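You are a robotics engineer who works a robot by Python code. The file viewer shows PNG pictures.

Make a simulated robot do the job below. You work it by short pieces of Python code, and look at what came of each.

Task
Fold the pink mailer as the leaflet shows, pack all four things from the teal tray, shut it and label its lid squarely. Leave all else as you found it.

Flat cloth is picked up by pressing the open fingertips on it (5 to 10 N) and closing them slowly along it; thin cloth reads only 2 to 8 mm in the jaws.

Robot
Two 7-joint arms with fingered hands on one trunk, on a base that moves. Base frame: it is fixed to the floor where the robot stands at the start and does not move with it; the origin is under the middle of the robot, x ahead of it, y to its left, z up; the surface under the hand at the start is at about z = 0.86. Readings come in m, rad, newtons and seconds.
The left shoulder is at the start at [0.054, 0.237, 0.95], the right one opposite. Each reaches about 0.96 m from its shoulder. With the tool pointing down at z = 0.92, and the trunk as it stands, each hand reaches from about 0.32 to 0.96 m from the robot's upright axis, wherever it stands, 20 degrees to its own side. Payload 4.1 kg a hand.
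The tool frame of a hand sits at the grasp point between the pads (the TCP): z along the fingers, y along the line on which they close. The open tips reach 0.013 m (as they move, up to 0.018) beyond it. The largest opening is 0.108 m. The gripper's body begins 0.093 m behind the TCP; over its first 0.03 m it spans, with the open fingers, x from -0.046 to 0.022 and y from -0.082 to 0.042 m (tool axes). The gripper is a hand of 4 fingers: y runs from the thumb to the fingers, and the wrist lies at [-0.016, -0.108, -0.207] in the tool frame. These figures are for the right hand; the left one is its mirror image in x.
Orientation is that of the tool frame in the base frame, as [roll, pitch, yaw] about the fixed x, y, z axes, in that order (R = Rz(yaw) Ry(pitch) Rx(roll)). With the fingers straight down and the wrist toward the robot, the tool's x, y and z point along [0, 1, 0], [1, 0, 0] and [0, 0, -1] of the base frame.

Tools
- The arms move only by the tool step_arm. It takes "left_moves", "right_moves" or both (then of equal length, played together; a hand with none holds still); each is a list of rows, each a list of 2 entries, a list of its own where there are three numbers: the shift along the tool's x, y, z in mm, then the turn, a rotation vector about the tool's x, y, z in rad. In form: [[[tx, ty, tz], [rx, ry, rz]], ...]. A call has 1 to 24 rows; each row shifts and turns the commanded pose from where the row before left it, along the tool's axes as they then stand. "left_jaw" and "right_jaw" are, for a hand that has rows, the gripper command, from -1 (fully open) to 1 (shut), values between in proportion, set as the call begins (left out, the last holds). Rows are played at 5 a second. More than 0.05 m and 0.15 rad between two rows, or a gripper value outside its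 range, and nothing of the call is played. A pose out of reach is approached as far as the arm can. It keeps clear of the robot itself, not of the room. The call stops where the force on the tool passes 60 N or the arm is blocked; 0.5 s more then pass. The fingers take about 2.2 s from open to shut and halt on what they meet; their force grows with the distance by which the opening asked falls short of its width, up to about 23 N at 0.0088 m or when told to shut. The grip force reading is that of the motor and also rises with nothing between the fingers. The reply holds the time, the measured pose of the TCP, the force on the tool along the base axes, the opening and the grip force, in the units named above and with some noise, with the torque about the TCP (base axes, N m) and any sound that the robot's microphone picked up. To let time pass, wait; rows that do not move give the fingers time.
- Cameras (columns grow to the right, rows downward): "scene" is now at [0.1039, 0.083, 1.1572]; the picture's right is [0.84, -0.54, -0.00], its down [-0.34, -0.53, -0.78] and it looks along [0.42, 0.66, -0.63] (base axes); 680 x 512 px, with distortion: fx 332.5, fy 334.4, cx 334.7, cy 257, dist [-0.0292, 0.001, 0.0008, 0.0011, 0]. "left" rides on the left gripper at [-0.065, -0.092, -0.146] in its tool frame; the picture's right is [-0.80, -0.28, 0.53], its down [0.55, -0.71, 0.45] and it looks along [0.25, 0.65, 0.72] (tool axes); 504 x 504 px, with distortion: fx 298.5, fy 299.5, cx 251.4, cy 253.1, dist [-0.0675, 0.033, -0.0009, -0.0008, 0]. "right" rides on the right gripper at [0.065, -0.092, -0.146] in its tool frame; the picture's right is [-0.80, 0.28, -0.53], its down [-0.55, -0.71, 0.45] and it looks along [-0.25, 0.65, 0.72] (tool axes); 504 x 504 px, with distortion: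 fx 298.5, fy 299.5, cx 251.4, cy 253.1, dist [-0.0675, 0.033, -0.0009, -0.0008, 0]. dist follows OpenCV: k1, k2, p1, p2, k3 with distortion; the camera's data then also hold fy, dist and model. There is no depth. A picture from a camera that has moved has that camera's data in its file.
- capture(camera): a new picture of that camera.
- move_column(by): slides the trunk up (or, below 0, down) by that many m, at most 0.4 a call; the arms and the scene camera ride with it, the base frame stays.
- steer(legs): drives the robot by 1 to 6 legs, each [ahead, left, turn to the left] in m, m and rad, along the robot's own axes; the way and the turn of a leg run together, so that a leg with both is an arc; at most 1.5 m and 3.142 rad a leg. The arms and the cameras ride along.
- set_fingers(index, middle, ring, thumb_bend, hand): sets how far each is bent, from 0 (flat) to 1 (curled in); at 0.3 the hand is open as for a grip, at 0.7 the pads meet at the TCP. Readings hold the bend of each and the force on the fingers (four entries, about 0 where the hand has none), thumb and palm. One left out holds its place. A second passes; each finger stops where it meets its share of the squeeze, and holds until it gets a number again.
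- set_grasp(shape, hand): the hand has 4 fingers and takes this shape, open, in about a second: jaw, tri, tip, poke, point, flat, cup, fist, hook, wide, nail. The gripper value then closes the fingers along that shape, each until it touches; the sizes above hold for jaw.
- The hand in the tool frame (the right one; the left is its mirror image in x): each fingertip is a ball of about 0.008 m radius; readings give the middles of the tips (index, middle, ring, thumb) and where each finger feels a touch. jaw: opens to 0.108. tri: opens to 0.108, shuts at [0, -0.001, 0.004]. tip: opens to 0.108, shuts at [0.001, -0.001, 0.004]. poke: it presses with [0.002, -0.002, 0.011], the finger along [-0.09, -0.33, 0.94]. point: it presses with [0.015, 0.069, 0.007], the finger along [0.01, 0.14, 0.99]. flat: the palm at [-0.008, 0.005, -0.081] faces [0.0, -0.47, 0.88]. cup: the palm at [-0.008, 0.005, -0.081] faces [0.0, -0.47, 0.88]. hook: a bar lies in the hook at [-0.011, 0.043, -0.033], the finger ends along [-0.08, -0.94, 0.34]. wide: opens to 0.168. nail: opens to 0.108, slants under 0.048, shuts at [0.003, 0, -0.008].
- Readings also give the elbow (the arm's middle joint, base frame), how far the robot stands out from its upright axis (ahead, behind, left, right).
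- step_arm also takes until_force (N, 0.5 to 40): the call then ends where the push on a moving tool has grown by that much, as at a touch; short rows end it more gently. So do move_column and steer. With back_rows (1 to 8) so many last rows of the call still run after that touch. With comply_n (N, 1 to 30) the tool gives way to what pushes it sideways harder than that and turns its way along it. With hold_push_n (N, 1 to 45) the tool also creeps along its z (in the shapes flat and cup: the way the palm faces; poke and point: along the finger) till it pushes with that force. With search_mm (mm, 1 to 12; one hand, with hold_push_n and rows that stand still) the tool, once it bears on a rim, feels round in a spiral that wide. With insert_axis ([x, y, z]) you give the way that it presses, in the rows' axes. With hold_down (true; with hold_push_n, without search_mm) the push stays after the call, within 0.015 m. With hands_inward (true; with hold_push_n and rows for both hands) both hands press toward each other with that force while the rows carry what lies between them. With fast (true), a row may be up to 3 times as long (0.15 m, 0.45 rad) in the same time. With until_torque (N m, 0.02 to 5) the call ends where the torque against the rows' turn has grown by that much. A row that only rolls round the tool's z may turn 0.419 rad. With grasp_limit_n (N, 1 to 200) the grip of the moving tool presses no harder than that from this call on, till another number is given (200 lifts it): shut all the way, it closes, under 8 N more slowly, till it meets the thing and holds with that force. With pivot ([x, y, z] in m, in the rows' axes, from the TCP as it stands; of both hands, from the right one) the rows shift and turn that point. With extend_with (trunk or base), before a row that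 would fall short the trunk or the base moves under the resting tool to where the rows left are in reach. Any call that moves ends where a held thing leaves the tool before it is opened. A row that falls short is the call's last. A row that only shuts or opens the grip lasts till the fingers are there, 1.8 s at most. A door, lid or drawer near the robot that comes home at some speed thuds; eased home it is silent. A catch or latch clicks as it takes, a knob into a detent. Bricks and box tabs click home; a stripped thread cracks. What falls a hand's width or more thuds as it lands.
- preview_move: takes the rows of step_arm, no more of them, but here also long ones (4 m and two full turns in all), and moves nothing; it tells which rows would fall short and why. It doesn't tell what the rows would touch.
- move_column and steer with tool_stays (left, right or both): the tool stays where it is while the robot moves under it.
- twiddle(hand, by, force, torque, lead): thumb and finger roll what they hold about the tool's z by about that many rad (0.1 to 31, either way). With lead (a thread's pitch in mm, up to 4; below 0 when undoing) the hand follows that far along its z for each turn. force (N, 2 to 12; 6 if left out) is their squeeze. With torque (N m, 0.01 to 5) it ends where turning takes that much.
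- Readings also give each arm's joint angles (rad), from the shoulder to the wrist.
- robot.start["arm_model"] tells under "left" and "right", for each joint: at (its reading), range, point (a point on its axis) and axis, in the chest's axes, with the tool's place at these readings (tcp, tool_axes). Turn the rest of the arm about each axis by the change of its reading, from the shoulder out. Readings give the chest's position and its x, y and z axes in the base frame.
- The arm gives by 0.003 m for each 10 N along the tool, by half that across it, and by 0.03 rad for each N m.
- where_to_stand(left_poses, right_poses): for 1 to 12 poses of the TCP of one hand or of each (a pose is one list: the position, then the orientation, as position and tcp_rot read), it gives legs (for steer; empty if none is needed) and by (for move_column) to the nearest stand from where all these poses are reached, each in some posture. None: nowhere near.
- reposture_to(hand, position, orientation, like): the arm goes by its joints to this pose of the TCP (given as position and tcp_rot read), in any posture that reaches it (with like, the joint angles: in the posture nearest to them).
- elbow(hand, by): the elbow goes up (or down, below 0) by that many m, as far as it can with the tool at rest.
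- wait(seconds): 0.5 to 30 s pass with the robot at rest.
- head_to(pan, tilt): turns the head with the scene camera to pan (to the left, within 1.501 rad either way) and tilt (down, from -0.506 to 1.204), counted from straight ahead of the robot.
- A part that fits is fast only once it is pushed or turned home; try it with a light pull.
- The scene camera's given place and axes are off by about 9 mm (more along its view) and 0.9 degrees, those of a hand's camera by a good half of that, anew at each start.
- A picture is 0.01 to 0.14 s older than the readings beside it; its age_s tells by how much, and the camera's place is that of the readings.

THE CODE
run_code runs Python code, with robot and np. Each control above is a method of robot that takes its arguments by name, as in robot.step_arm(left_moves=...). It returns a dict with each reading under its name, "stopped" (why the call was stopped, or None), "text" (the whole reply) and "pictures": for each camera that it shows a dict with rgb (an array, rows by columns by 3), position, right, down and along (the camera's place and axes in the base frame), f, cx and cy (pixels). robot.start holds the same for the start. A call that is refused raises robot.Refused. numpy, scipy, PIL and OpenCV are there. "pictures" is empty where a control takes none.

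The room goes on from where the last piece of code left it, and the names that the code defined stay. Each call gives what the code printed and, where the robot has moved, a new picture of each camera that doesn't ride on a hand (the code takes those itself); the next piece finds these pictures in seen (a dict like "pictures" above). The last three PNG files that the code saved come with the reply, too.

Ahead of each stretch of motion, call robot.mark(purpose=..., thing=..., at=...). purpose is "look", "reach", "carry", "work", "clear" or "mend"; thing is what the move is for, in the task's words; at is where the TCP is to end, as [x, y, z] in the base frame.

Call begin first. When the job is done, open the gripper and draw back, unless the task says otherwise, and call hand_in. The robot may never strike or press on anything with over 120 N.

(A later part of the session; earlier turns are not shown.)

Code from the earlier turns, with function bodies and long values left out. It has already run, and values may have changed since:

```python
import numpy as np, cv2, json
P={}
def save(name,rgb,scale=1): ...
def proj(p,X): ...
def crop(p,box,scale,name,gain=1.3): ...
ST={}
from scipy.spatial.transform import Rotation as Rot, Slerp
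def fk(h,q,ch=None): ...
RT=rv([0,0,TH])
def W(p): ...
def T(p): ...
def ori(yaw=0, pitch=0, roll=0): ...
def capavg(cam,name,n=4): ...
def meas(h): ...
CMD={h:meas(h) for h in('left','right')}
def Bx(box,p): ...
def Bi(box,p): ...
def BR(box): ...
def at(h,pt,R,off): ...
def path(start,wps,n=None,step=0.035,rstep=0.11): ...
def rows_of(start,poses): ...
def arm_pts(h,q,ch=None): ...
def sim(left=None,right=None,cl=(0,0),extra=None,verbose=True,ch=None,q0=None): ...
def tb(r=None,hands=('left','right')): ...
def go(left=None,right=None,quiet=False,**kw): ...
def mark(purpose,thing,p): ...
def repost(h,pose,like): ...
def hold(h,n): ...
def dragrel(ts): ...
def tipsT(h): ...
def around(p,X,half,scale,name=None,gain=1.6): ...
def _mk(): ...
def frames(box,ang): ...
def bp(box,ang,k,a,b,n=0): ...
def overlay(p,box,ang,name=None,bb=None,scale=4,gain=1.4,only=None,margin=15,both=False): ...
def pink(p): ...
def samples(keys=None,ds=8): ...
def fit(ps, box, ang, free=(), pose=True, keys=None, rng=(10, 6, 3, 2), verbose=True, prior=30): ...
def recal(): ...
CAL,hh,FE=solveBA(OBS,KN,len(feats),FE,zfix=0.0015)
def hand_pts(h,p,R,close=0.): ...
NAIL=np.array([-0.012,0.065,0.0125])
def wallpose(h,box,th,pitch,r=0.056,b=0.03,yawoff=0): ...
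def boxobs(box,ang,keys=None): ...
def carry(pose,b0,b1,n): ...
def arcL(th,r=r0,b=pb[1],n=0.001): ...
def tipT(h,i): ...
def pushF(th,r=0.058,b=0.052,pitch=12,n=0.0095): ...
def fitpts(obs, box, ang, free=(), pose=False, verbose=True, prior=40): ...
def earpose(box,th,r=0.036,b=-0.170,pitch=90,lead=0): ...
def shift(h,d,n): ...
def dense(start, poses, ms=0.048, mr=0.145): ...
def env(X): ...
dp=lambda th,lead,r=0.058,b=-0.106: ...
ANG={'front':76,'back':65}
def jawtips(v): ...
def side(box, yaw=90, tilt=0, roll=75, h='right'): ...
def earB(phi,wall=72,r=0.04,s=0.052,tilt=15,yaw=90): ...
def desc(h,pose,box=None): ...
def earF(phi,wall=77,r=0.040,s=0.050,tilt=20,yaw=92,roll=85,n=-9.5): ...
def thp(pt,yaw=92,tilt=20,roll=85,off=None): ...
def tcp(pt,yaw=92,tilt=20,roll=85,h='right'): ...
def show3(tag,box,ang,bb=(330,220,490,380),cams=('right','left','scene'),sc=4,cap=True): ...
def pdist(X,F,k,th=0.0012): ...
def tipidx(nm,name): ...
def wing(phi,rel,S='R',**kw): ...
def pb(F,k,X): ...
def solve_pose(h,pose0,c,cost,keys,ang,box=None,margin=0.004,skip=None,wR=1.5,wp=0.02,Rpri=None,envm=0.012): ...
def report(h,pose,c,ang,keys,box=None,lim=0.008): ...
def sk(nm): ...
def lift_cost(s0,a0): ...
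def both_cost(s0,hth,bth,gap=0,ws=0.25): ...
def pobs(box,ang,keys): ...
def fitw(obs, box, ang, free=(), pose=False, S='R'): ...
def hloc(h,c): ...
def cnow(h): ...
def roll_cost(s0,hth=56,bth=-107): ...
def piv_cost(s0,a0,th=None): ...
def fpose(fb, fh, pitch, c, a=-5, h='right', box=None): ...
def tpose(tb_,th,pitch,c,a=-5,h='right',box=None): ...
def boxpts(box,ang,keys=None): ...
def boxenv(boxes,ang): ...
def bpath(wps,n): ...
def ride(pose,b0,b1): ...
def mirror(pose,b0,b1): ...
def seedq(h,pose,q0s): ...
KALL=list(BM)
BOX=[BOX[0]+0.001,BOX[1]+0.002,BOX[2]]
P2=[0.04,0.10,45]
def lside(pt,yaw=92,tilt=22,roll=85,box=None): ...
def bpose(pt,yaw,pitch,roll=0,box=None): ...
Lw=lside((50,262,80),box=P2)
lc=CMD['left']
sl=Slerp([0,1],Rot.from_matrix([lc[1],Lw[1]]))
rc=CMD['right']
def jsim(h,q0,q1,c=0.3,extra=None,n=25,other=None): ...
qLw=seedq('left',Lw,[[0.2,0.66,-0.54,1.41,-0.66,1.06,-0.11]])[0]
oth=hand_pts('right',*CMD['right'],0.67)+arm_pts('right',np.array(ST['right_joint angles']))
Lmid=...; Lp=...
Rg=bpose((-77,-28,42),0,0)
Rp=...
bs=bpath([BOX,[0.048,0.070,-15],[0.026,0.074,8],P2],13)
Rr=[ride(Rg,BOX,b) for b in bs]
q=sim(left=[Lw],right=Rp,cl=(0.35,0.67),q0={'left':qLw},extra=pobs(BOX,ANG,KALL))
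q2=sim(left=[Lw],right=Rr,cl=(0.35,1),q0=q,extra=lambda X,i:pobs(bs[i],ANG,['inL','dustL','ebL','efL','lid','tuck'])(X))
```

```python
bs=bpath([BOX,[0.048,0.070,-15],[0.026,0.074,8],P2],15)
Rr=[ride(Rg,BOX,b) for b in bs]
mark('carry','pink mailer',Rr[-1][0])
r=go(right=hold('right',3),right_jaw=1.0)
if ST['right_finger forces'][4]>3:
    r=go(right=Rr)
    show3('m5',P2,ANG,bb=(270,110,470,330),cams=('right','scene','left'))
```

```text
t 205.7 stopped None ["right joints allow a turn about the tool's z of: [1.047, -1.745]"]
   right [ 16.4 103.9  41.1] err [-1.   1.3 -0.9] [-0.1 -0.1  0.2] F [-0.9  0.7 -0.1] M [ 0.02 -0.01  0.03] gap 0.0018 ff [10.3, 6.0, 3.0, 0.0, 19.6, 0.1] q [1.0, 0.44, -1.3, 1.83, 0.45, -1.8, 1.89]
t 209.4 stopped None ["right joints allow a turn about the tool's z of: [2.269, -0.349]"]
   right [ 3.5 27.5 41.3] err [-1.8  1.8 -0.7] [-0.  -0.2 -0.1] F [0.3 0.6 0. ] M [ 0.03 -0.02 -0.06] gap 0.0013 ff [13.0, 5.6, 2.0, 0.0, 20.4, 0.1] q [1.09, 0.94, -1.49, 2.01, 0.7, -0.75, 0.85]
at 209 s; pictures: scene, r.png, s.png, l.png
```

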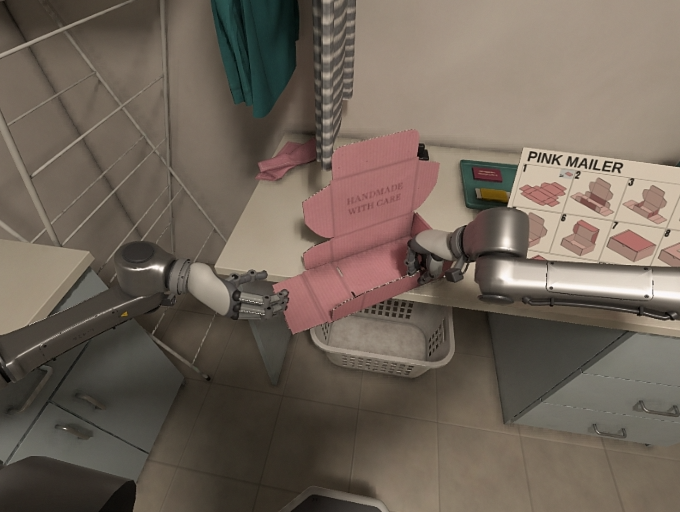

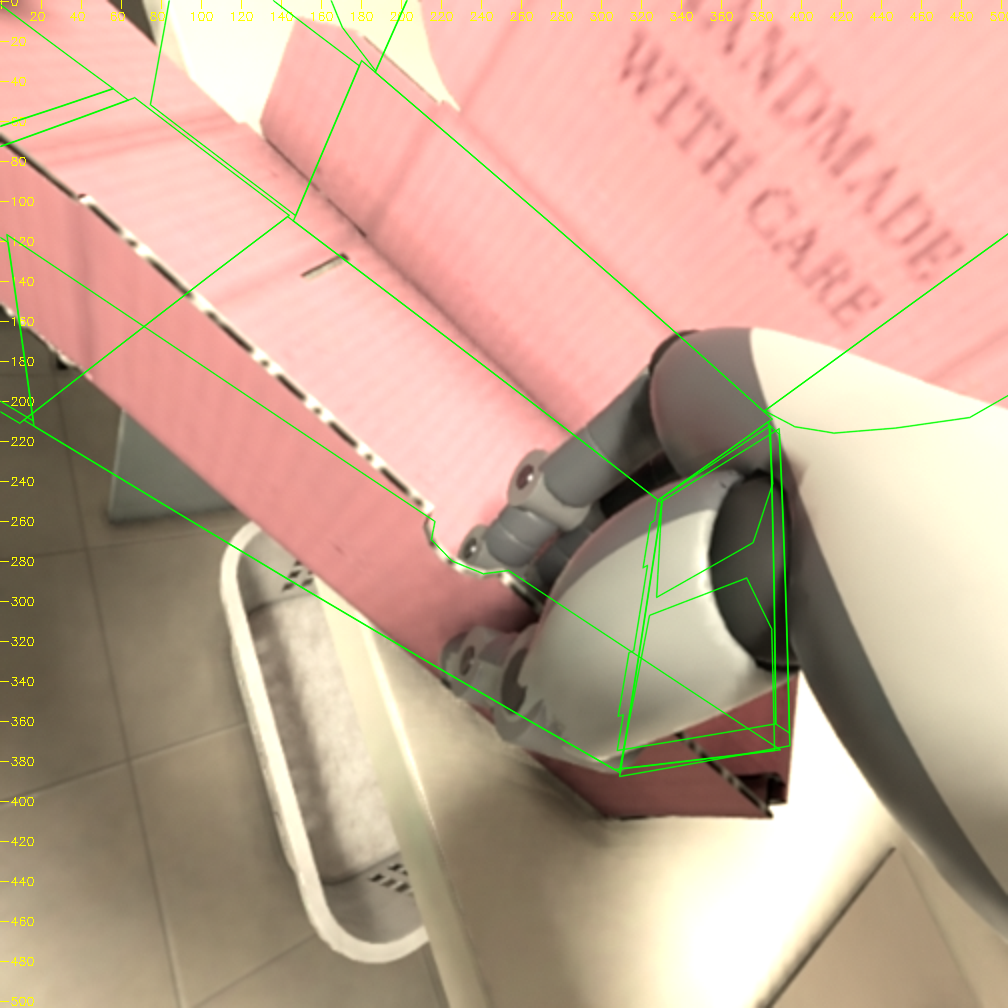

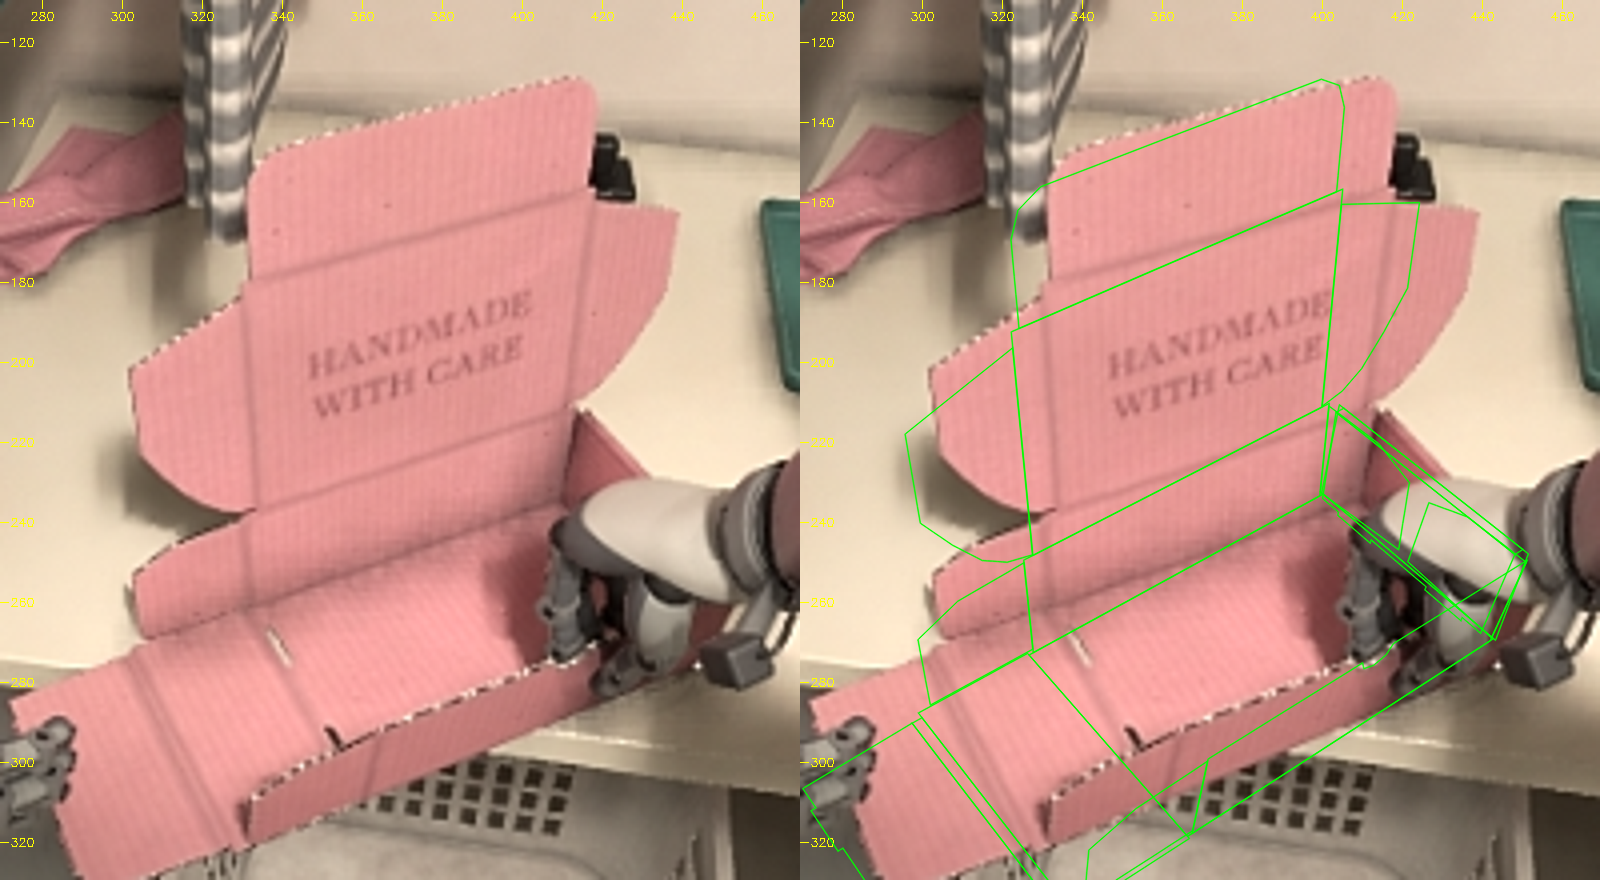

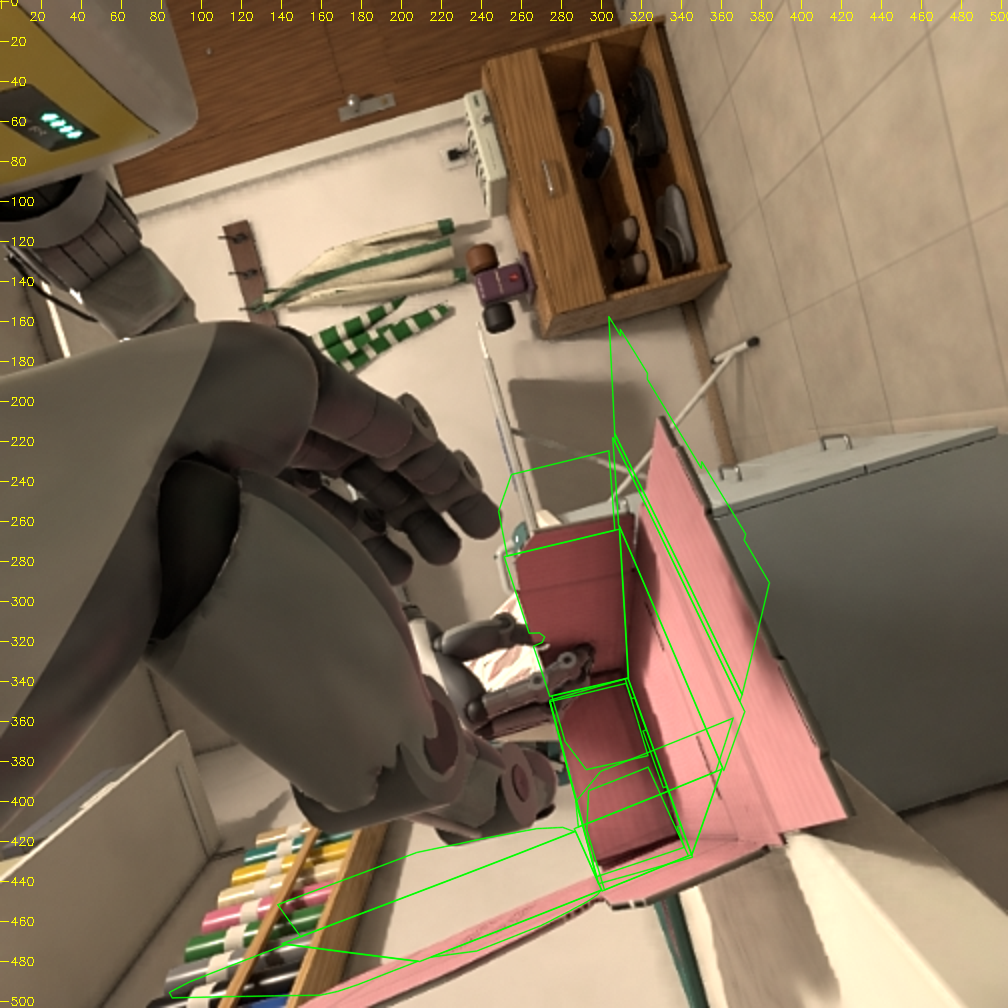

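```python
b_,a_=fit([P['s_m5']],[0.052,0.085,32],ANG,free=('back',),keys=['lid','tuck','dustR','dustL','inL','outL','ebL','efL','front'])
b_,a_=fit([P['s_m5'],P['r_m5'],P['l_m5']],b_,a_,free=('back','front','outL'),keys=['lid','tuck','dustR','dustL','inL','outL','ebL','efL','front','outR'])
print('right tips',np.round([Bi(b_,t)*1000 for t in tipsT('right')],1).tolist())
overlay(P['s_m5'],b_,a_,'s',scale=4); overlay(P['l_m5'],b_,a_,'l',scale=4,bb=(240,200,430,470),both=True,gain=1.6)
```

```text
fit box [0.0508, 0.0934, 34.614] {'back': np.float64(84.4)} n [153] med 0.36 {'back': 0}
fit box [0.0499, 0.0922, 34.7122] {'back': np.float64(82.1), 'front': np.float64(84.0), 'outL': np.float64(0.5)} n [148, 88, 84] med 0.64 {'back': 0, 'front': 89, 'outL': 12}
right tips [[-70.4, -17.2, 37.6], [-70.9, -35.9, 38.2], [-70.0, -54.4, 42.5], [-84.1, -27.2, 38.8]]
at 209 s; pictures: s.png, l.png
```

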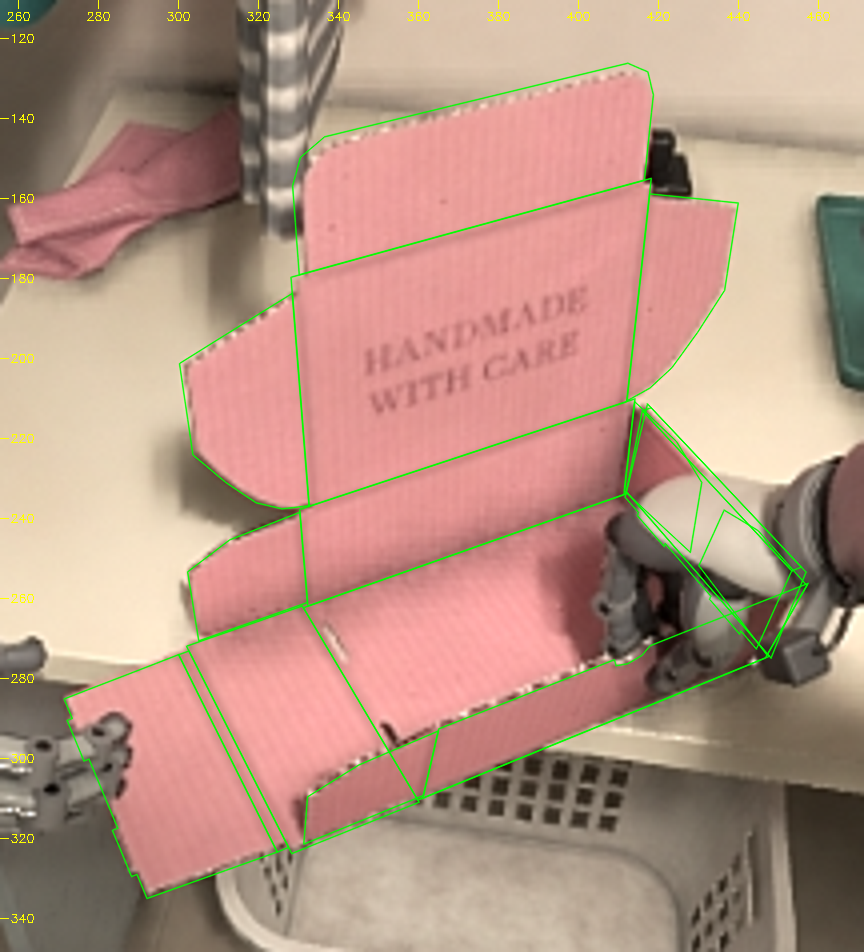

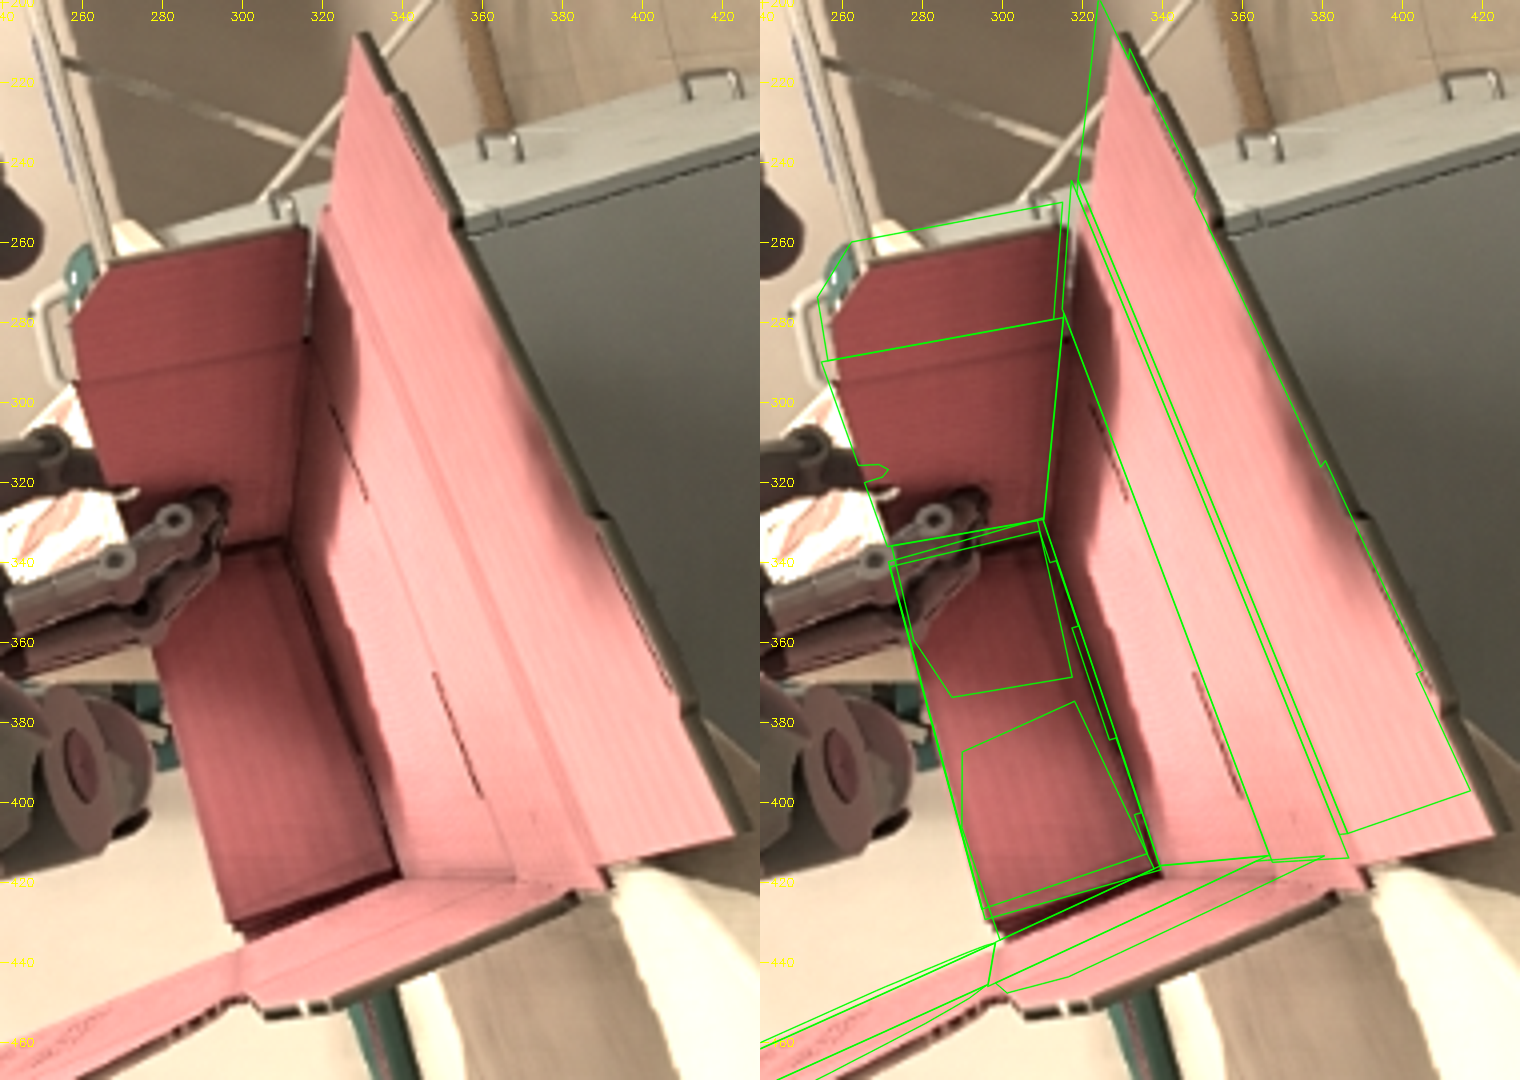

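```python
print(CAL)
pl=capavg('left','l_m5b',6)
im=crop(pl,(200,280,340,400),7,None,1.6)
for t in tipsT('right'):
    u=(proj(pl,W(t)[None])[0]-np.array([200,280])+0.5)*7; cv2.circle(im,tuple(int(v) for v in u),int(7*298*0.008/0.42),(0,255,0),1)
save('l',im)
for n in('l_m4','l_m5','l_m5b'): print(n,np.round(P[n]['position'],4),np.round(P[n]['along'],4),np.round(P[n]['right'],4))
b1,a1=fit([P['s_m5']],b_,dict(a_,outL=0),free=('back','front'),keys=['lid','tuck','dustR','dustL','inL','outL','ebL','efL','front'])
b2,a2=fit([P['r_m5']],b1,a1,free=(),keys=['inL','outL','ebL','efL','front','outR','dustL','base'])
b3,a3=fit([pl],b1,a1,free=(),keys=['inL','outL','ebL','efL','front','outR','dustL','base','lid','topR'])
```

```text
{'scene': array([ 0.00487806, -0.01461648, -0.01430467,  0.00101008, -0.00136719,
       -0.01326664]), 'left': array([ 0.00150464,  0.00481484, -0.00573239,  0.00458267,  0.00287607,
        0.00286619]), 'right': array([-0.00637086,  0.01103799, -0.00631214,  0.00364461, -0.00161234,
        0.00692334])}
l_m4 [-0.0762  0.5041  0.9239] [ 0.4401 -0.8979  0.0092] [ 0.2488  0.1122 -0.962 ]
l_m5 [-0.0762  0.5039  0.9241] [ 0.4402 -0.8979  0.0089] [ 0.2487  0.1124 -0.962 ]
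l_m5b [-0.0762  0.5039  0.9241] [ 0.4402 -0.8979  0.0089] [ 0.2487  0.1124 -0.962 ]
fit box [0.0512, 0.0938, 34.8008] {'back': np.float64(84.6), 'front': np.float64(82.1)} n [158] med 0.38 {'back': 0, 'front': 25}
fit box [0.0499, 0.0916, 34.7784] {} n [87] med 0.41 {}
fit box [0.0576, 0.0936, 34.7102] {} n [121] med 0.9 {}
at 209 s; pictures: l.png
```

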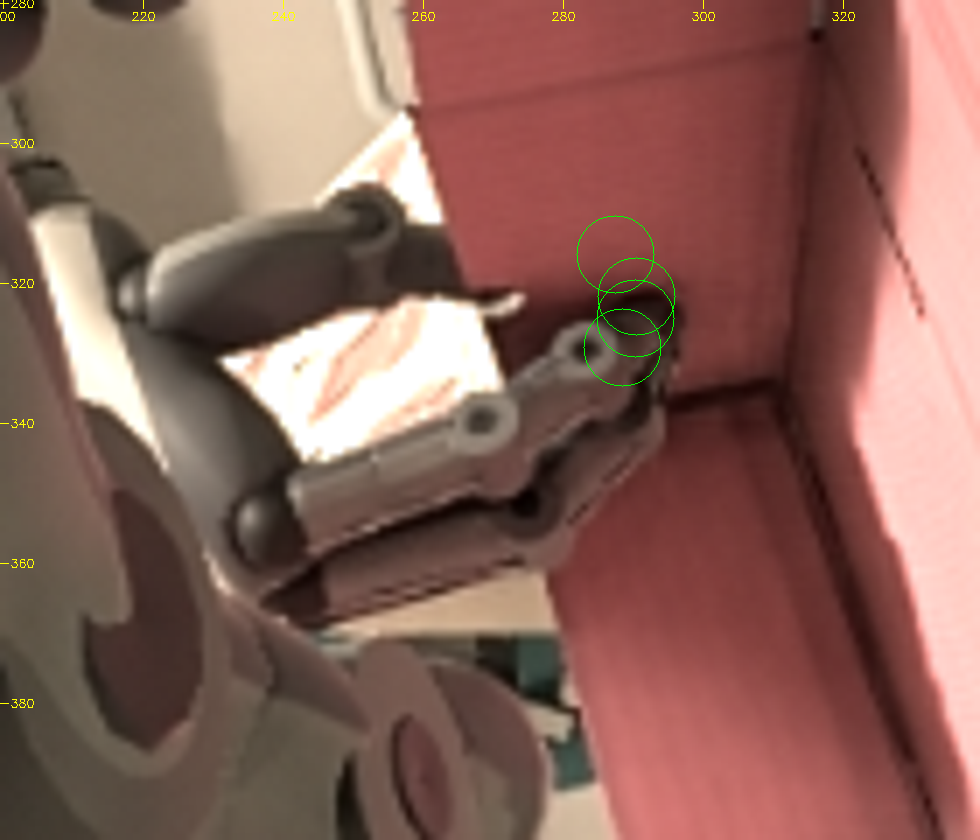

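```python
BOX=[0.0505,0.0928,34.8]; ANG.update(front=83.5,back=84.5)
P2b=[0.044,0.094,43.5]
Rr=[ride(CMD['right'],BOX,b) for b in bpath([BOX,P2b],4)]
mark('carry','pink mailer',Rr[-1][0])
r=go(right=Rr,quiet=True)
ps=capavg('scene','s_m6'); pr=capavg('right','r_m6')
b_,a_=fit([ps,pr],P2b,ANG,free=('back','front'),keys=['lid','tuck','dustR','dustL','inL','outL','ebL','efL','front'])
BOX=[float(v) for v in b_]
KL=['base','front','back','lid','dustL','efL','ebL','outL','topL','inL']
THL=jawtips(-0.3)[0]
def earL(k,phi,r=40,s=52,tilt=25,yaw=92,roll=84,n=-9.5):
    sg=1 if k=='ebL' else -1
    return at('left',bp(BOX,dict(ANG,**{k:phi}),k,sg*(74.5+r),113.5+s,n),side(BOX,-yaw,tilt,roll,'left'),THL)
Rh=at('right',Bx(BOX,np.array([0.006,-0.018,0.003])),BR(BOX)@ori(0,-3),NAIL)
rc=CMD['right']; print(desc('right',rc),desc('right',Rh))
Rp=[]; sl=Slerp([0,1],Rot.from_matrix([rc[1],Rh[1]]))
for i in range(13):
    t=np.clip((i-1.5)/7,0,1); u=np.clip((i-5)/7,0,1); pp=rc[0]*(1-t)+Rh[0]*t; pp[2]=rc[0][2]*(1-u)+(Rh[0][2]-0.0075)*u; Rp.append((pp,sl(t).as_matrix()))
E0=earL('ebL',0,n=-17)
Lp=path(CMD['left'],[earL('ebL',0,s=100,r=50,n=-19),E0],n=8)
q=sim(left=[CMD['left']]*5+Lp,right=Rp,cl=(0.35,0.3),extra=pobs(BOX,ANG,KL))
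ph=np.linspace(8,142,11); EB=[earL('ebL',x,yaw=92-12*min(1,x/100)) for x in ph]
q=sim(left=EB,right=[Rp[-1]],cl=(0.35,0),q0=q,extra=lambda X,i:pobs(BOX,dict(ANG,ebL=ph[i]),KL)(X))
for x,f in zip(EB,ph): print(round(f),report('left',x,0.35,dict(ANG,ebL=f),KL,lim=0.01))
```

```text
fit box [0.0442, 0.0934, 42.333] {'back': np.float64(83.8), 'front': np.float64(83.6)} n [143, 66] med 0.49 {'back': 0, 'front': 64}
p [-74.5 -30.2  42. ] z [ 0.  0. -1.] y [0.98 0.2  0.  ] p [-58.3  -6.   18.9] z [-0.05  0.   -1.  ] y [ 1.    0.   -0.05]
  n 13 joint margin {'left': (np.float64(0.76), 4), 'right': (np.float64(0.54), 5)} {'left': [0.42, 0.85, -0.76, 1.48, -0.8, 0.98, 0.22], 'right': [1.06, 0.83, -1.47, 1.92, 0.7, -0.83, 0.87]}
   l:table 30@12 thumb | l:ebL 5@12 thumb | l:outL 24@12 index | l:topL 27@11 index | l:inL 27@10 index | r:table -4@12 middle | r:base -6@12 middle | r:front -5@12 thumb
  n 11 joint margin {'left': (np.float64(0.81), 6), 'right': (np.float64(0.59), 10)} {'left': [0.5, 0.71, -0.88, 1.58, -0.99, 0.55, 0.49], 'right': [1.04, 0.82, -1.44, 1.92, 0.7, -0.85, 0.85]}
   l:table 32@0 thumb | l:base 29@10 index | l:front 1@8 middle | l:back 31@10 thumb | l:dustL 35@10 wrist | l:efL 0@7 middle | l:ebL -2@0 thumb | l:outL 25@0 index | l:topL 32@0 index | l:inL 20@10 cam | r:table -4@0 middle | r:base -7@0 middle | r:front -1@0 thumb | hands 35@10 ring/palm
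8 p [ 36.2 170.   41.6] z [-0.02 -0.91 -0.42] y [-1.   -0.03  0.09] th [ 79. 167.  41.] ix [ -7. 169.  36.] | ebL/thumb -2
21 p [ 23.9 167.8  42.8] z [ 0.01 -0.91 -0.42] y [-0.99 -0.05  0.09] th [ 67. 166.  42.] ix [-19. 166.  37.] | ebL/thumb -2
35 p [ 12.1 162.8  43.9] z [ 0.03 -0.91 -0.42] y [-0.99 -0.08  0.09] th [ 55. 162.  43.] ix [-31. 159.  38.] | ebL/thumb -1
48 p [  1.6 155.1  45. ] z [ 0.06 -0.9  -0.42] y [-0.99 -0.11  0.09] th [ 45. 156.  44.] ix [-41. 151.  39.] | ebL/thumb -1
62 p [ -7.1 145.2  45.8] z [ 0.09 -0.9  -0.42] y [-0.99 -0.14  0.09] th [ 36. 147.  45.] ix [-50. 139.  40.] | ebL/thumb -1
75 p [-13.6 133.5  46.4] z [ 0.11 -0.9  -0.42] y [-0.98 -0.17  0.09] th [ 29. 137.  45.] ix [-56. 127.  41.] | efL/index-6 10, efL/middle-7 6, ebL/thumb -1
88 p [-17.4 120.6  46.8] z [ 0.14 -0.9  -0.42] y [-0.98 -0.19  0.09] th [ 25. 125.  46.] ix [-60. 112.  41.] | front/index 9, front/middle-3 8, efL/index-6 5, efL/middle-7 2, ebL/thumb -0
102 p [-18.5 107.2  46.9] z [ 0.16 -0.89 -0.42] y [-0.97 -0.22  0.09] th [ 24. 113.  46.] ix [-61.  98.  41.] | front/index-3 6, front/middle-5 3, front/ring-3 10, efL/index-6 4, efL/middle-7 0, ebL/thumb 0
115 p [-16.7  95.   46.7] z [ 0.16 -0.89 -0.42] y [-0.97 -0.22  0.09] th [ 26. 100.  46.] ix [-59.  86.  41.] | front/index-4 6, front/middle-7 1, efL/index-6 5, efL/middle-7 1, ebL/thumb 0
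129 p [-12.2  83.6  46.3] z [ 0.16 -0.89 -0.42] y [-0.97 -0.22  0.09] th [31. 89. 45.] ix [-54.  74.  41.] | front/index-6 10, front/middle-7 4, efL/middle-7 8, ebL/thumb 1
142 p [-5.2 73.5 45.6] z [ 0.16 -0.89 -0.42] y [-0.97 -0.22  0.09] th [38. 79. 45.] ix [-47.  64.  40.] | ebL/thumb 1
at 211 s; pictures: scene
```

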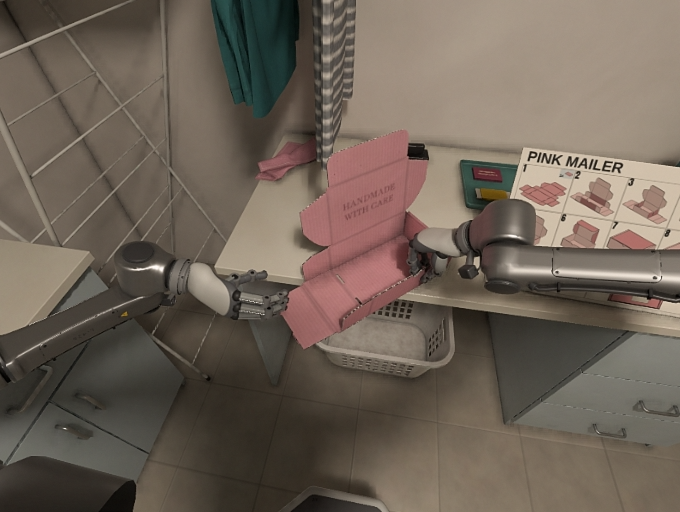

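```python
ANG.update(front=83.6,back=84)
THL=jawtips(0.2)[0]
E0=earL('ebL',0,n=-17)
Lp=path(CMD['left'],[earL('ebL',0,s=100,r=50,n=-19),E0],n=8)
ph=np.linspace(8,142,11); EB=[earL('ebL',x,yaw=92-10*min(1,x/100)) for x in ph]
q=sim(left=EB,right=[Rp[-1]],cl=(0.6,0),extra=lambda X,i:pobs(BOX,dict(ANG,ebL=ph[i]),KL)(X))
mark('reach','base and rear left ear of the pink mailer',E0[0])
r=go(left=[CMD['left']]*5+Lp,right=Rp,left_jaw=0.2,right_jaw=-1)
print(ST['right_touch'],ST['left_touch'])
show3('e3',BOX,ANG,bb=(270,200,470,360),cams=('right','scene','left'))
```

```text
n 11 joint margin {'left': (np.float64(0.86), 6), 'right': (np.float64(0.59), 10)} {'left': [0.5, 0.72, -0.86, 1.54, -0.94, 0.63, 0.43], 'right': [1.06, 0.83, -1.47, 1.92, 0.7, -0.83, 0.87]}
   l:table 31@0 thumb | l:base 28@10 index | l:front 20@8 middle | l:back 28@10 thumb | l:lid 35@10 thumb | l:dustL 25@10 flange | l:efL 17@7 middle | l:ebL -1@0 thumb | l:outL 24@0 index | l:topL 31@0 index | l:inL 20@10 cam | r:table -4@0 middle | r:base -7@0 middle | r:front -0@0 thumb
t 217.5 stopped None ["left joints allow a turn about the tool's z of: [2.618, -3.316]", "right joints allow a turn about the tool's z of: [2.269, -0.524]"]
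   left [-21.6 261.7  40.7] err [ 0.3 -0.6  0.6] [-0.1 -0.   0. ] F [0.5 0.8 0.3] M [ 0.06 -0.02 -0.02] gap 0.0425 ff [0.0, 0.0, 0.1, 0.0, 0.1, 0.1] q [0.43, 0.84, -0.75, 1.44, -0.8, 1.0, 0.22]
   right [ 3.6 52.6 16.7] err [-1.6  2.9  5.3] [ 0.5 -1.4 -0.2] F [-2.1 -2.  12.4] M [ 0.38 -0.6  -0.04] gap 0.105 ff [0.0, 12.1, 0.0, 0.0, 0.0, 0.1] q [1.09, 0.85, -1.51, 1.95, 0.64, -0.81, 0.94]
[None, [-0.0089, 0.0623, 0.0137], None, None] [None, [0.0131, 0.0644, 0.0133], None, None]
at 217 s; pictures: scene, r.png, s.png, l.png
```

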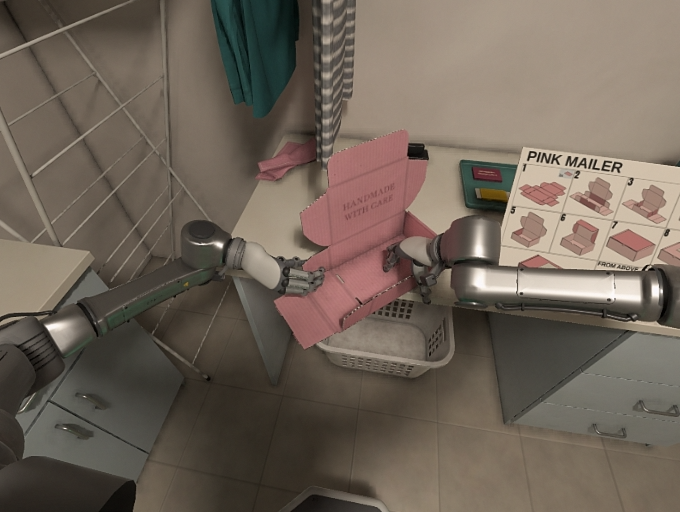

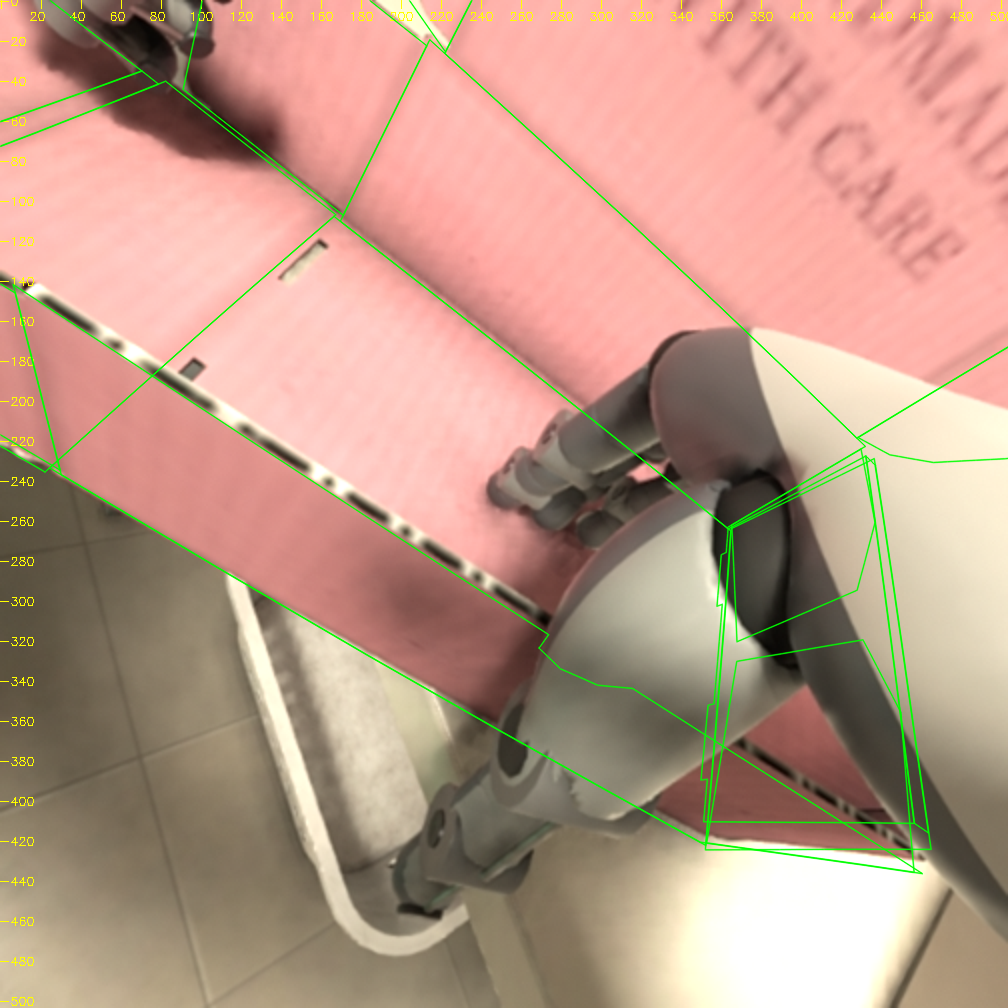

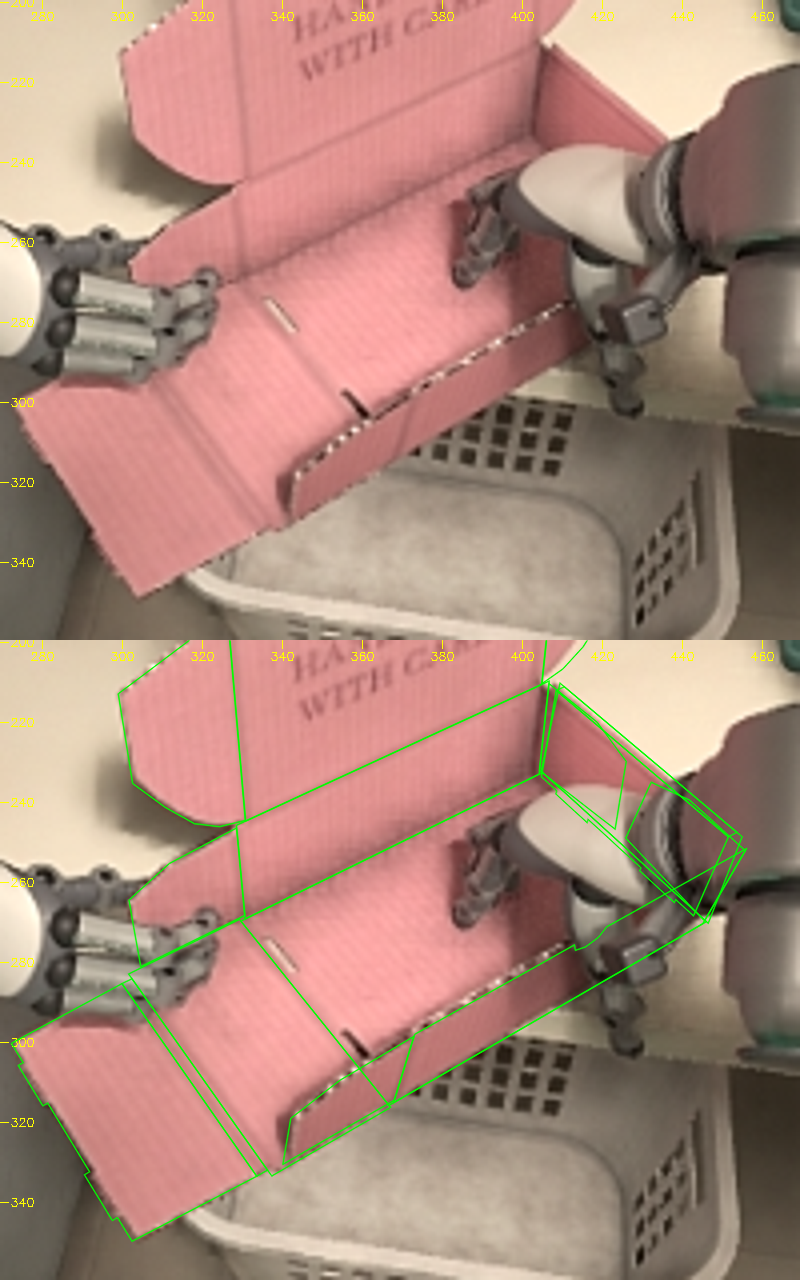

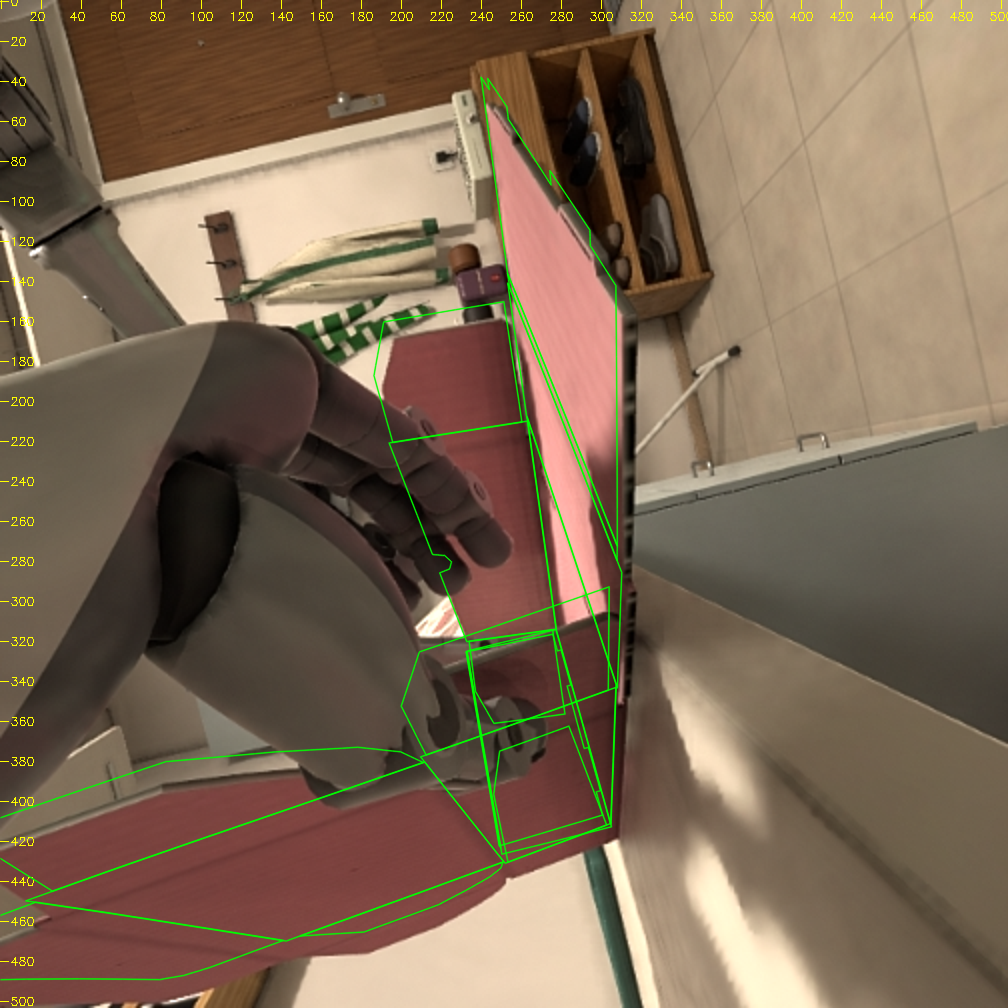

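```python
def upd(r):
    for h in('left','right'):
        if h+'_position' in r: ST[h+'_touch']=None
    for k,v in r.items():
        if k not in('pictures','text'): ST[k]=v
    return r
def touches(h,box=None):
    p,R=meas(h); return [None if t is None else np.round(Bi(box or BOX,p+R@np.array(t))*1000,1).tolist() for t in (ST.get(h+'_touch') or [])]
def tipsB(h,box=None): return np.round([Bi(box or BOX,t)*1000 for t in tipsT(h)],1).tolist()
b_,a_=fit([P['s_e3'],P['r_e3']],BOX,ANG,free=('back','front'),keys=['lid','tuck','dustR','dustL','inL','outL','efL','front'])
BOX=[float(v) for v in b_]
EB=[earL('ebL',x,yaw=92-10*min(1,x/100)) for x in ph]
mark('work','rear left ear of the pink mailer',EB[-1][0])
r=go(left=EB); tb(r,('right',)); print(touches('left'))
pr=capavg('right','r_e4'); overlay(pr,BOX,dict(ANG,ebL=142),'r',scale=3,bb=(0,0,330,300))
```

```text
fit box [0.0452, 0.0941, 43.2376] {'back': np.float64(84.4), 'front': np.float64(83.9)} n [142, 49] med 0.33 {'back': 0, 'front': 64}
t 220.2 stopped None ["left joints allow a turn about the tool's z of: [3.665, -2.094]"]
   left [ -2.5 155.5  45.8] err [-1.3 -0.4 -0.2] [-0.1  0.2 -0.1] F [ 0.4 -0.4  0.2] M [-0.02 -0.02  0.04] gap 0.0435 ff [0.0, 0.0, 0.0, 0.0, 0.6, 0.1] q [0.5, 0.72, -0.86, 1.56, -0.97, 0.61, 0.47]
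t 220.2 stopped None ["left joints allow a turn about the tool's z of: [3.665, -2.094]"]
   right [ 3.8 52.3 16.6] err [-1.4  2.6  5.2] [ 0.8 -1.4 -0.3] F [-2.4 -2.7 11.3] M [ 0.38 -0.62 -0.06] gap 0.1058 ff [0.0, 11.1, 0.0, 0.0, 0.0, 0.0] q [1.09, 0.85, -1.51, 1.95, 0.64, -0.81, 0.94]
[None, None, None, [39.8, 68.5, 45.1]]
at 220 s; pictures: scene, r.png
```

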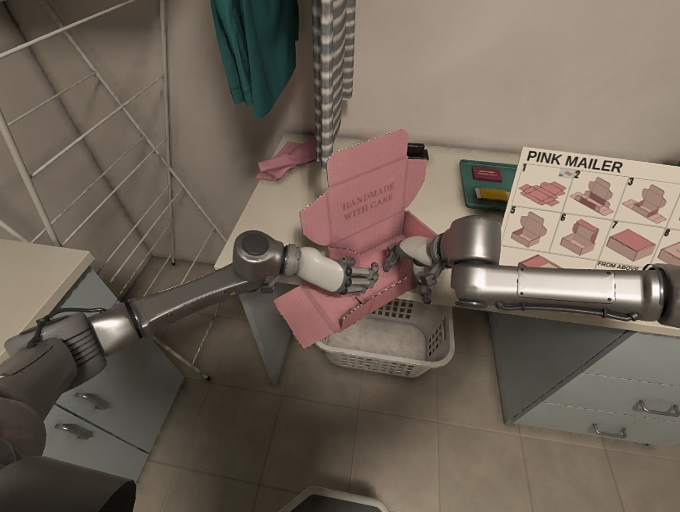

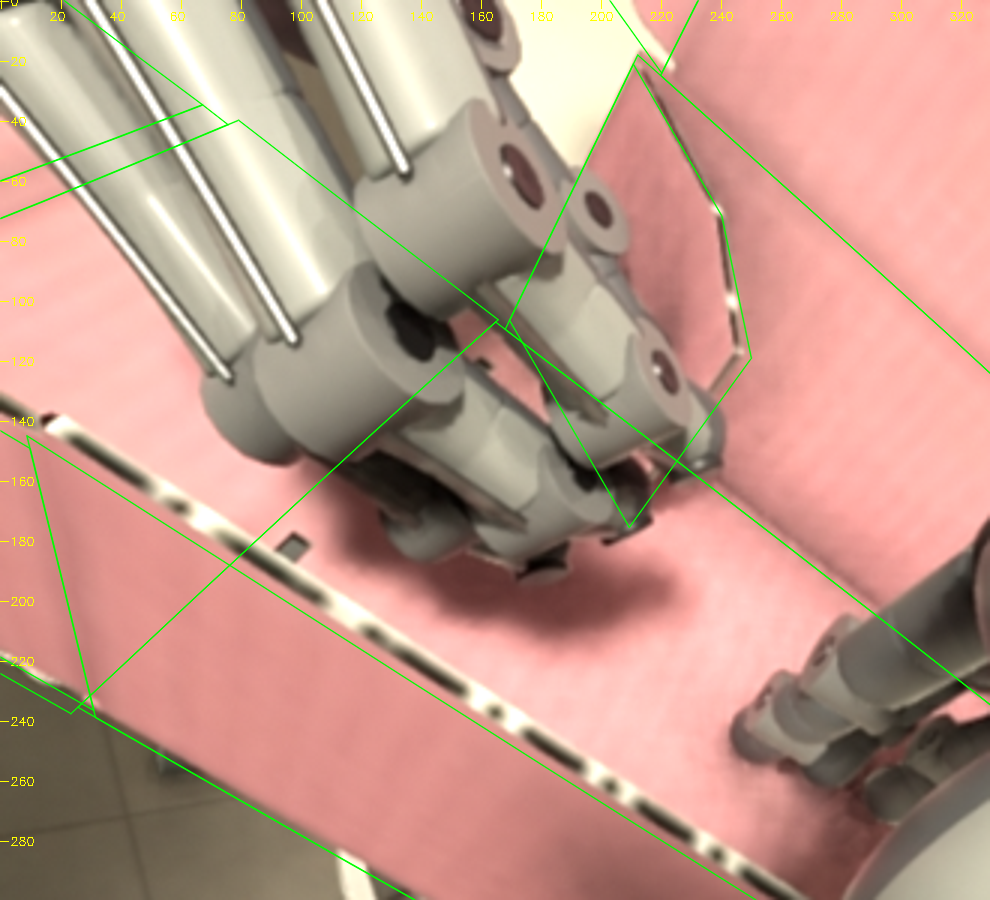

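```python
THL=jawtips(-0.3)[0]; ANG.update(ebL=73)
cur=CMD['left']
F0=earL('efL',0,tilt=22,roll=88,n=-15)
A1=path(cur,[lside((-8,125,50),84,24,84),lside((-18,185,54),86,23,85),lside((-60,214,54),90,22,86),lside((-118,210,50),92,22,88),lside((-141,187,44),92,22,88),F0],step=0.04)
ph=np.linspace(10,141,11); A2=[earL('efL',x,tilt=22,roll=88,s=50) for x in ph]
q=sim(left=A1[2:],cl=(0.35,0),extra=pobs(BOX,ANG,KL))
q=sim(left=A2,cl=(0.35,0),q0=q,extra=lambda X,i:pobs(BOX,dict(ANG,efL=ph[i]),KL)(X))
allL=dense(cur,A1+A2); print(len(allL))
```

```text
n 6 joint margin {'left': (np.float64(0.55), 3)} {'left': [0.3, 0.8, -0.93, 1.9, -1.15, 0.56, 0.42]}
   l:efL 0@1 middle | l:ebL 31@0 thumb | l:outL 32@5 thumb | l:topL 37@1 index | l:inL 37@1 index
  n 11 joint margin {'left': (np.float64(0.63), 0)} {'left': [0.48, 0.67, -0.92, 1.65, -1.05, 0.66, 0.4]}
   l:base 34@10 thumb | l:front 23@7 ring | l:efL -1@10 thumb | l:ebL 29@7 thumb | l:outL 30@0 thumb | l:topL 37@0 thumb | l:inL 14@10 cam
19
at 220 s; pictures: none, as the robot has not moved
```

```python
A1=path(cur,[lside((-6,128,50),84,24,84),lside((-10,196,56),86,23,85),lside((-52,226,56),90,22,86),lside((-116,216,50),92,22,88),lside((-141,189,44),92,22,88),F0],step=0.04)
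q=sim(left=A1[1:],cl=(0.35,0),extra=pobs(BOX,ANG,KL))
allL=dense(cur,A1+A2)
mark('work','front left ear of the pink mailer',allL[-1][0])
r=go(left=allL,left_jaw=-0.3); tb(r,('right',)); print(touches('left'))
show3('e5',BOX,dict(ANG,efL=141),bb=(270,200,470,360),cams=('right','scene'))
```

```text
n 7 joint margin {'left': (np.float64(0.54), 4)} {'left': [0.3, 0.8, -0.93, 1.9, -1.15, 0.57, 0.42]}
   l:base 36@0 index | l:front 24@0 index | l:back 39@0 thumb | l:efL 3@6 thumb | l:ebL -0@0 thumb | l:outL 32@6 thumb | l:topL 40@6 thumb | l:inL 36@0 cam
t 224.5 stopped None ["left joints allow a turn about the tool's z of: [3.491, -2.269]"]
   left [-75.1 100.1  43.2] err [0.2 1.  0.1] [-0.2 -0.1  0.3] F [0.3 0.8 0.9] M [ 0.    0.01 -0.01] gap 0.0715 ff [0.0, 0.0, 0.1, 0.1, 0.7, 0.0] q [0.47, 0.67, -0.91, 1.66, -1.07, 0.66, 0.41]
t 224.5 stopped None ["left joints allow a turn about the tool's z of: [3.491, -2.269]"]
   right [ 4.8 53.  17.2] err [-0.4  3.3  5.8] [ 0.7 -1.4 -0.1] F [-0.1 -0.6 11.4] M [ 0.36 -0.59 -0.03] gap 0.104 ff [0.0, 11.1, 0.1, 0.0, 0.0, 0.1] q [1.09, 0.84, -1.51, 1.95, 0.65, -0.81, 0.93]
[None, None, None, [-45.7, 76.4, 44.8]]
at 224 s; pictures: scene, r.png, s.png
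```

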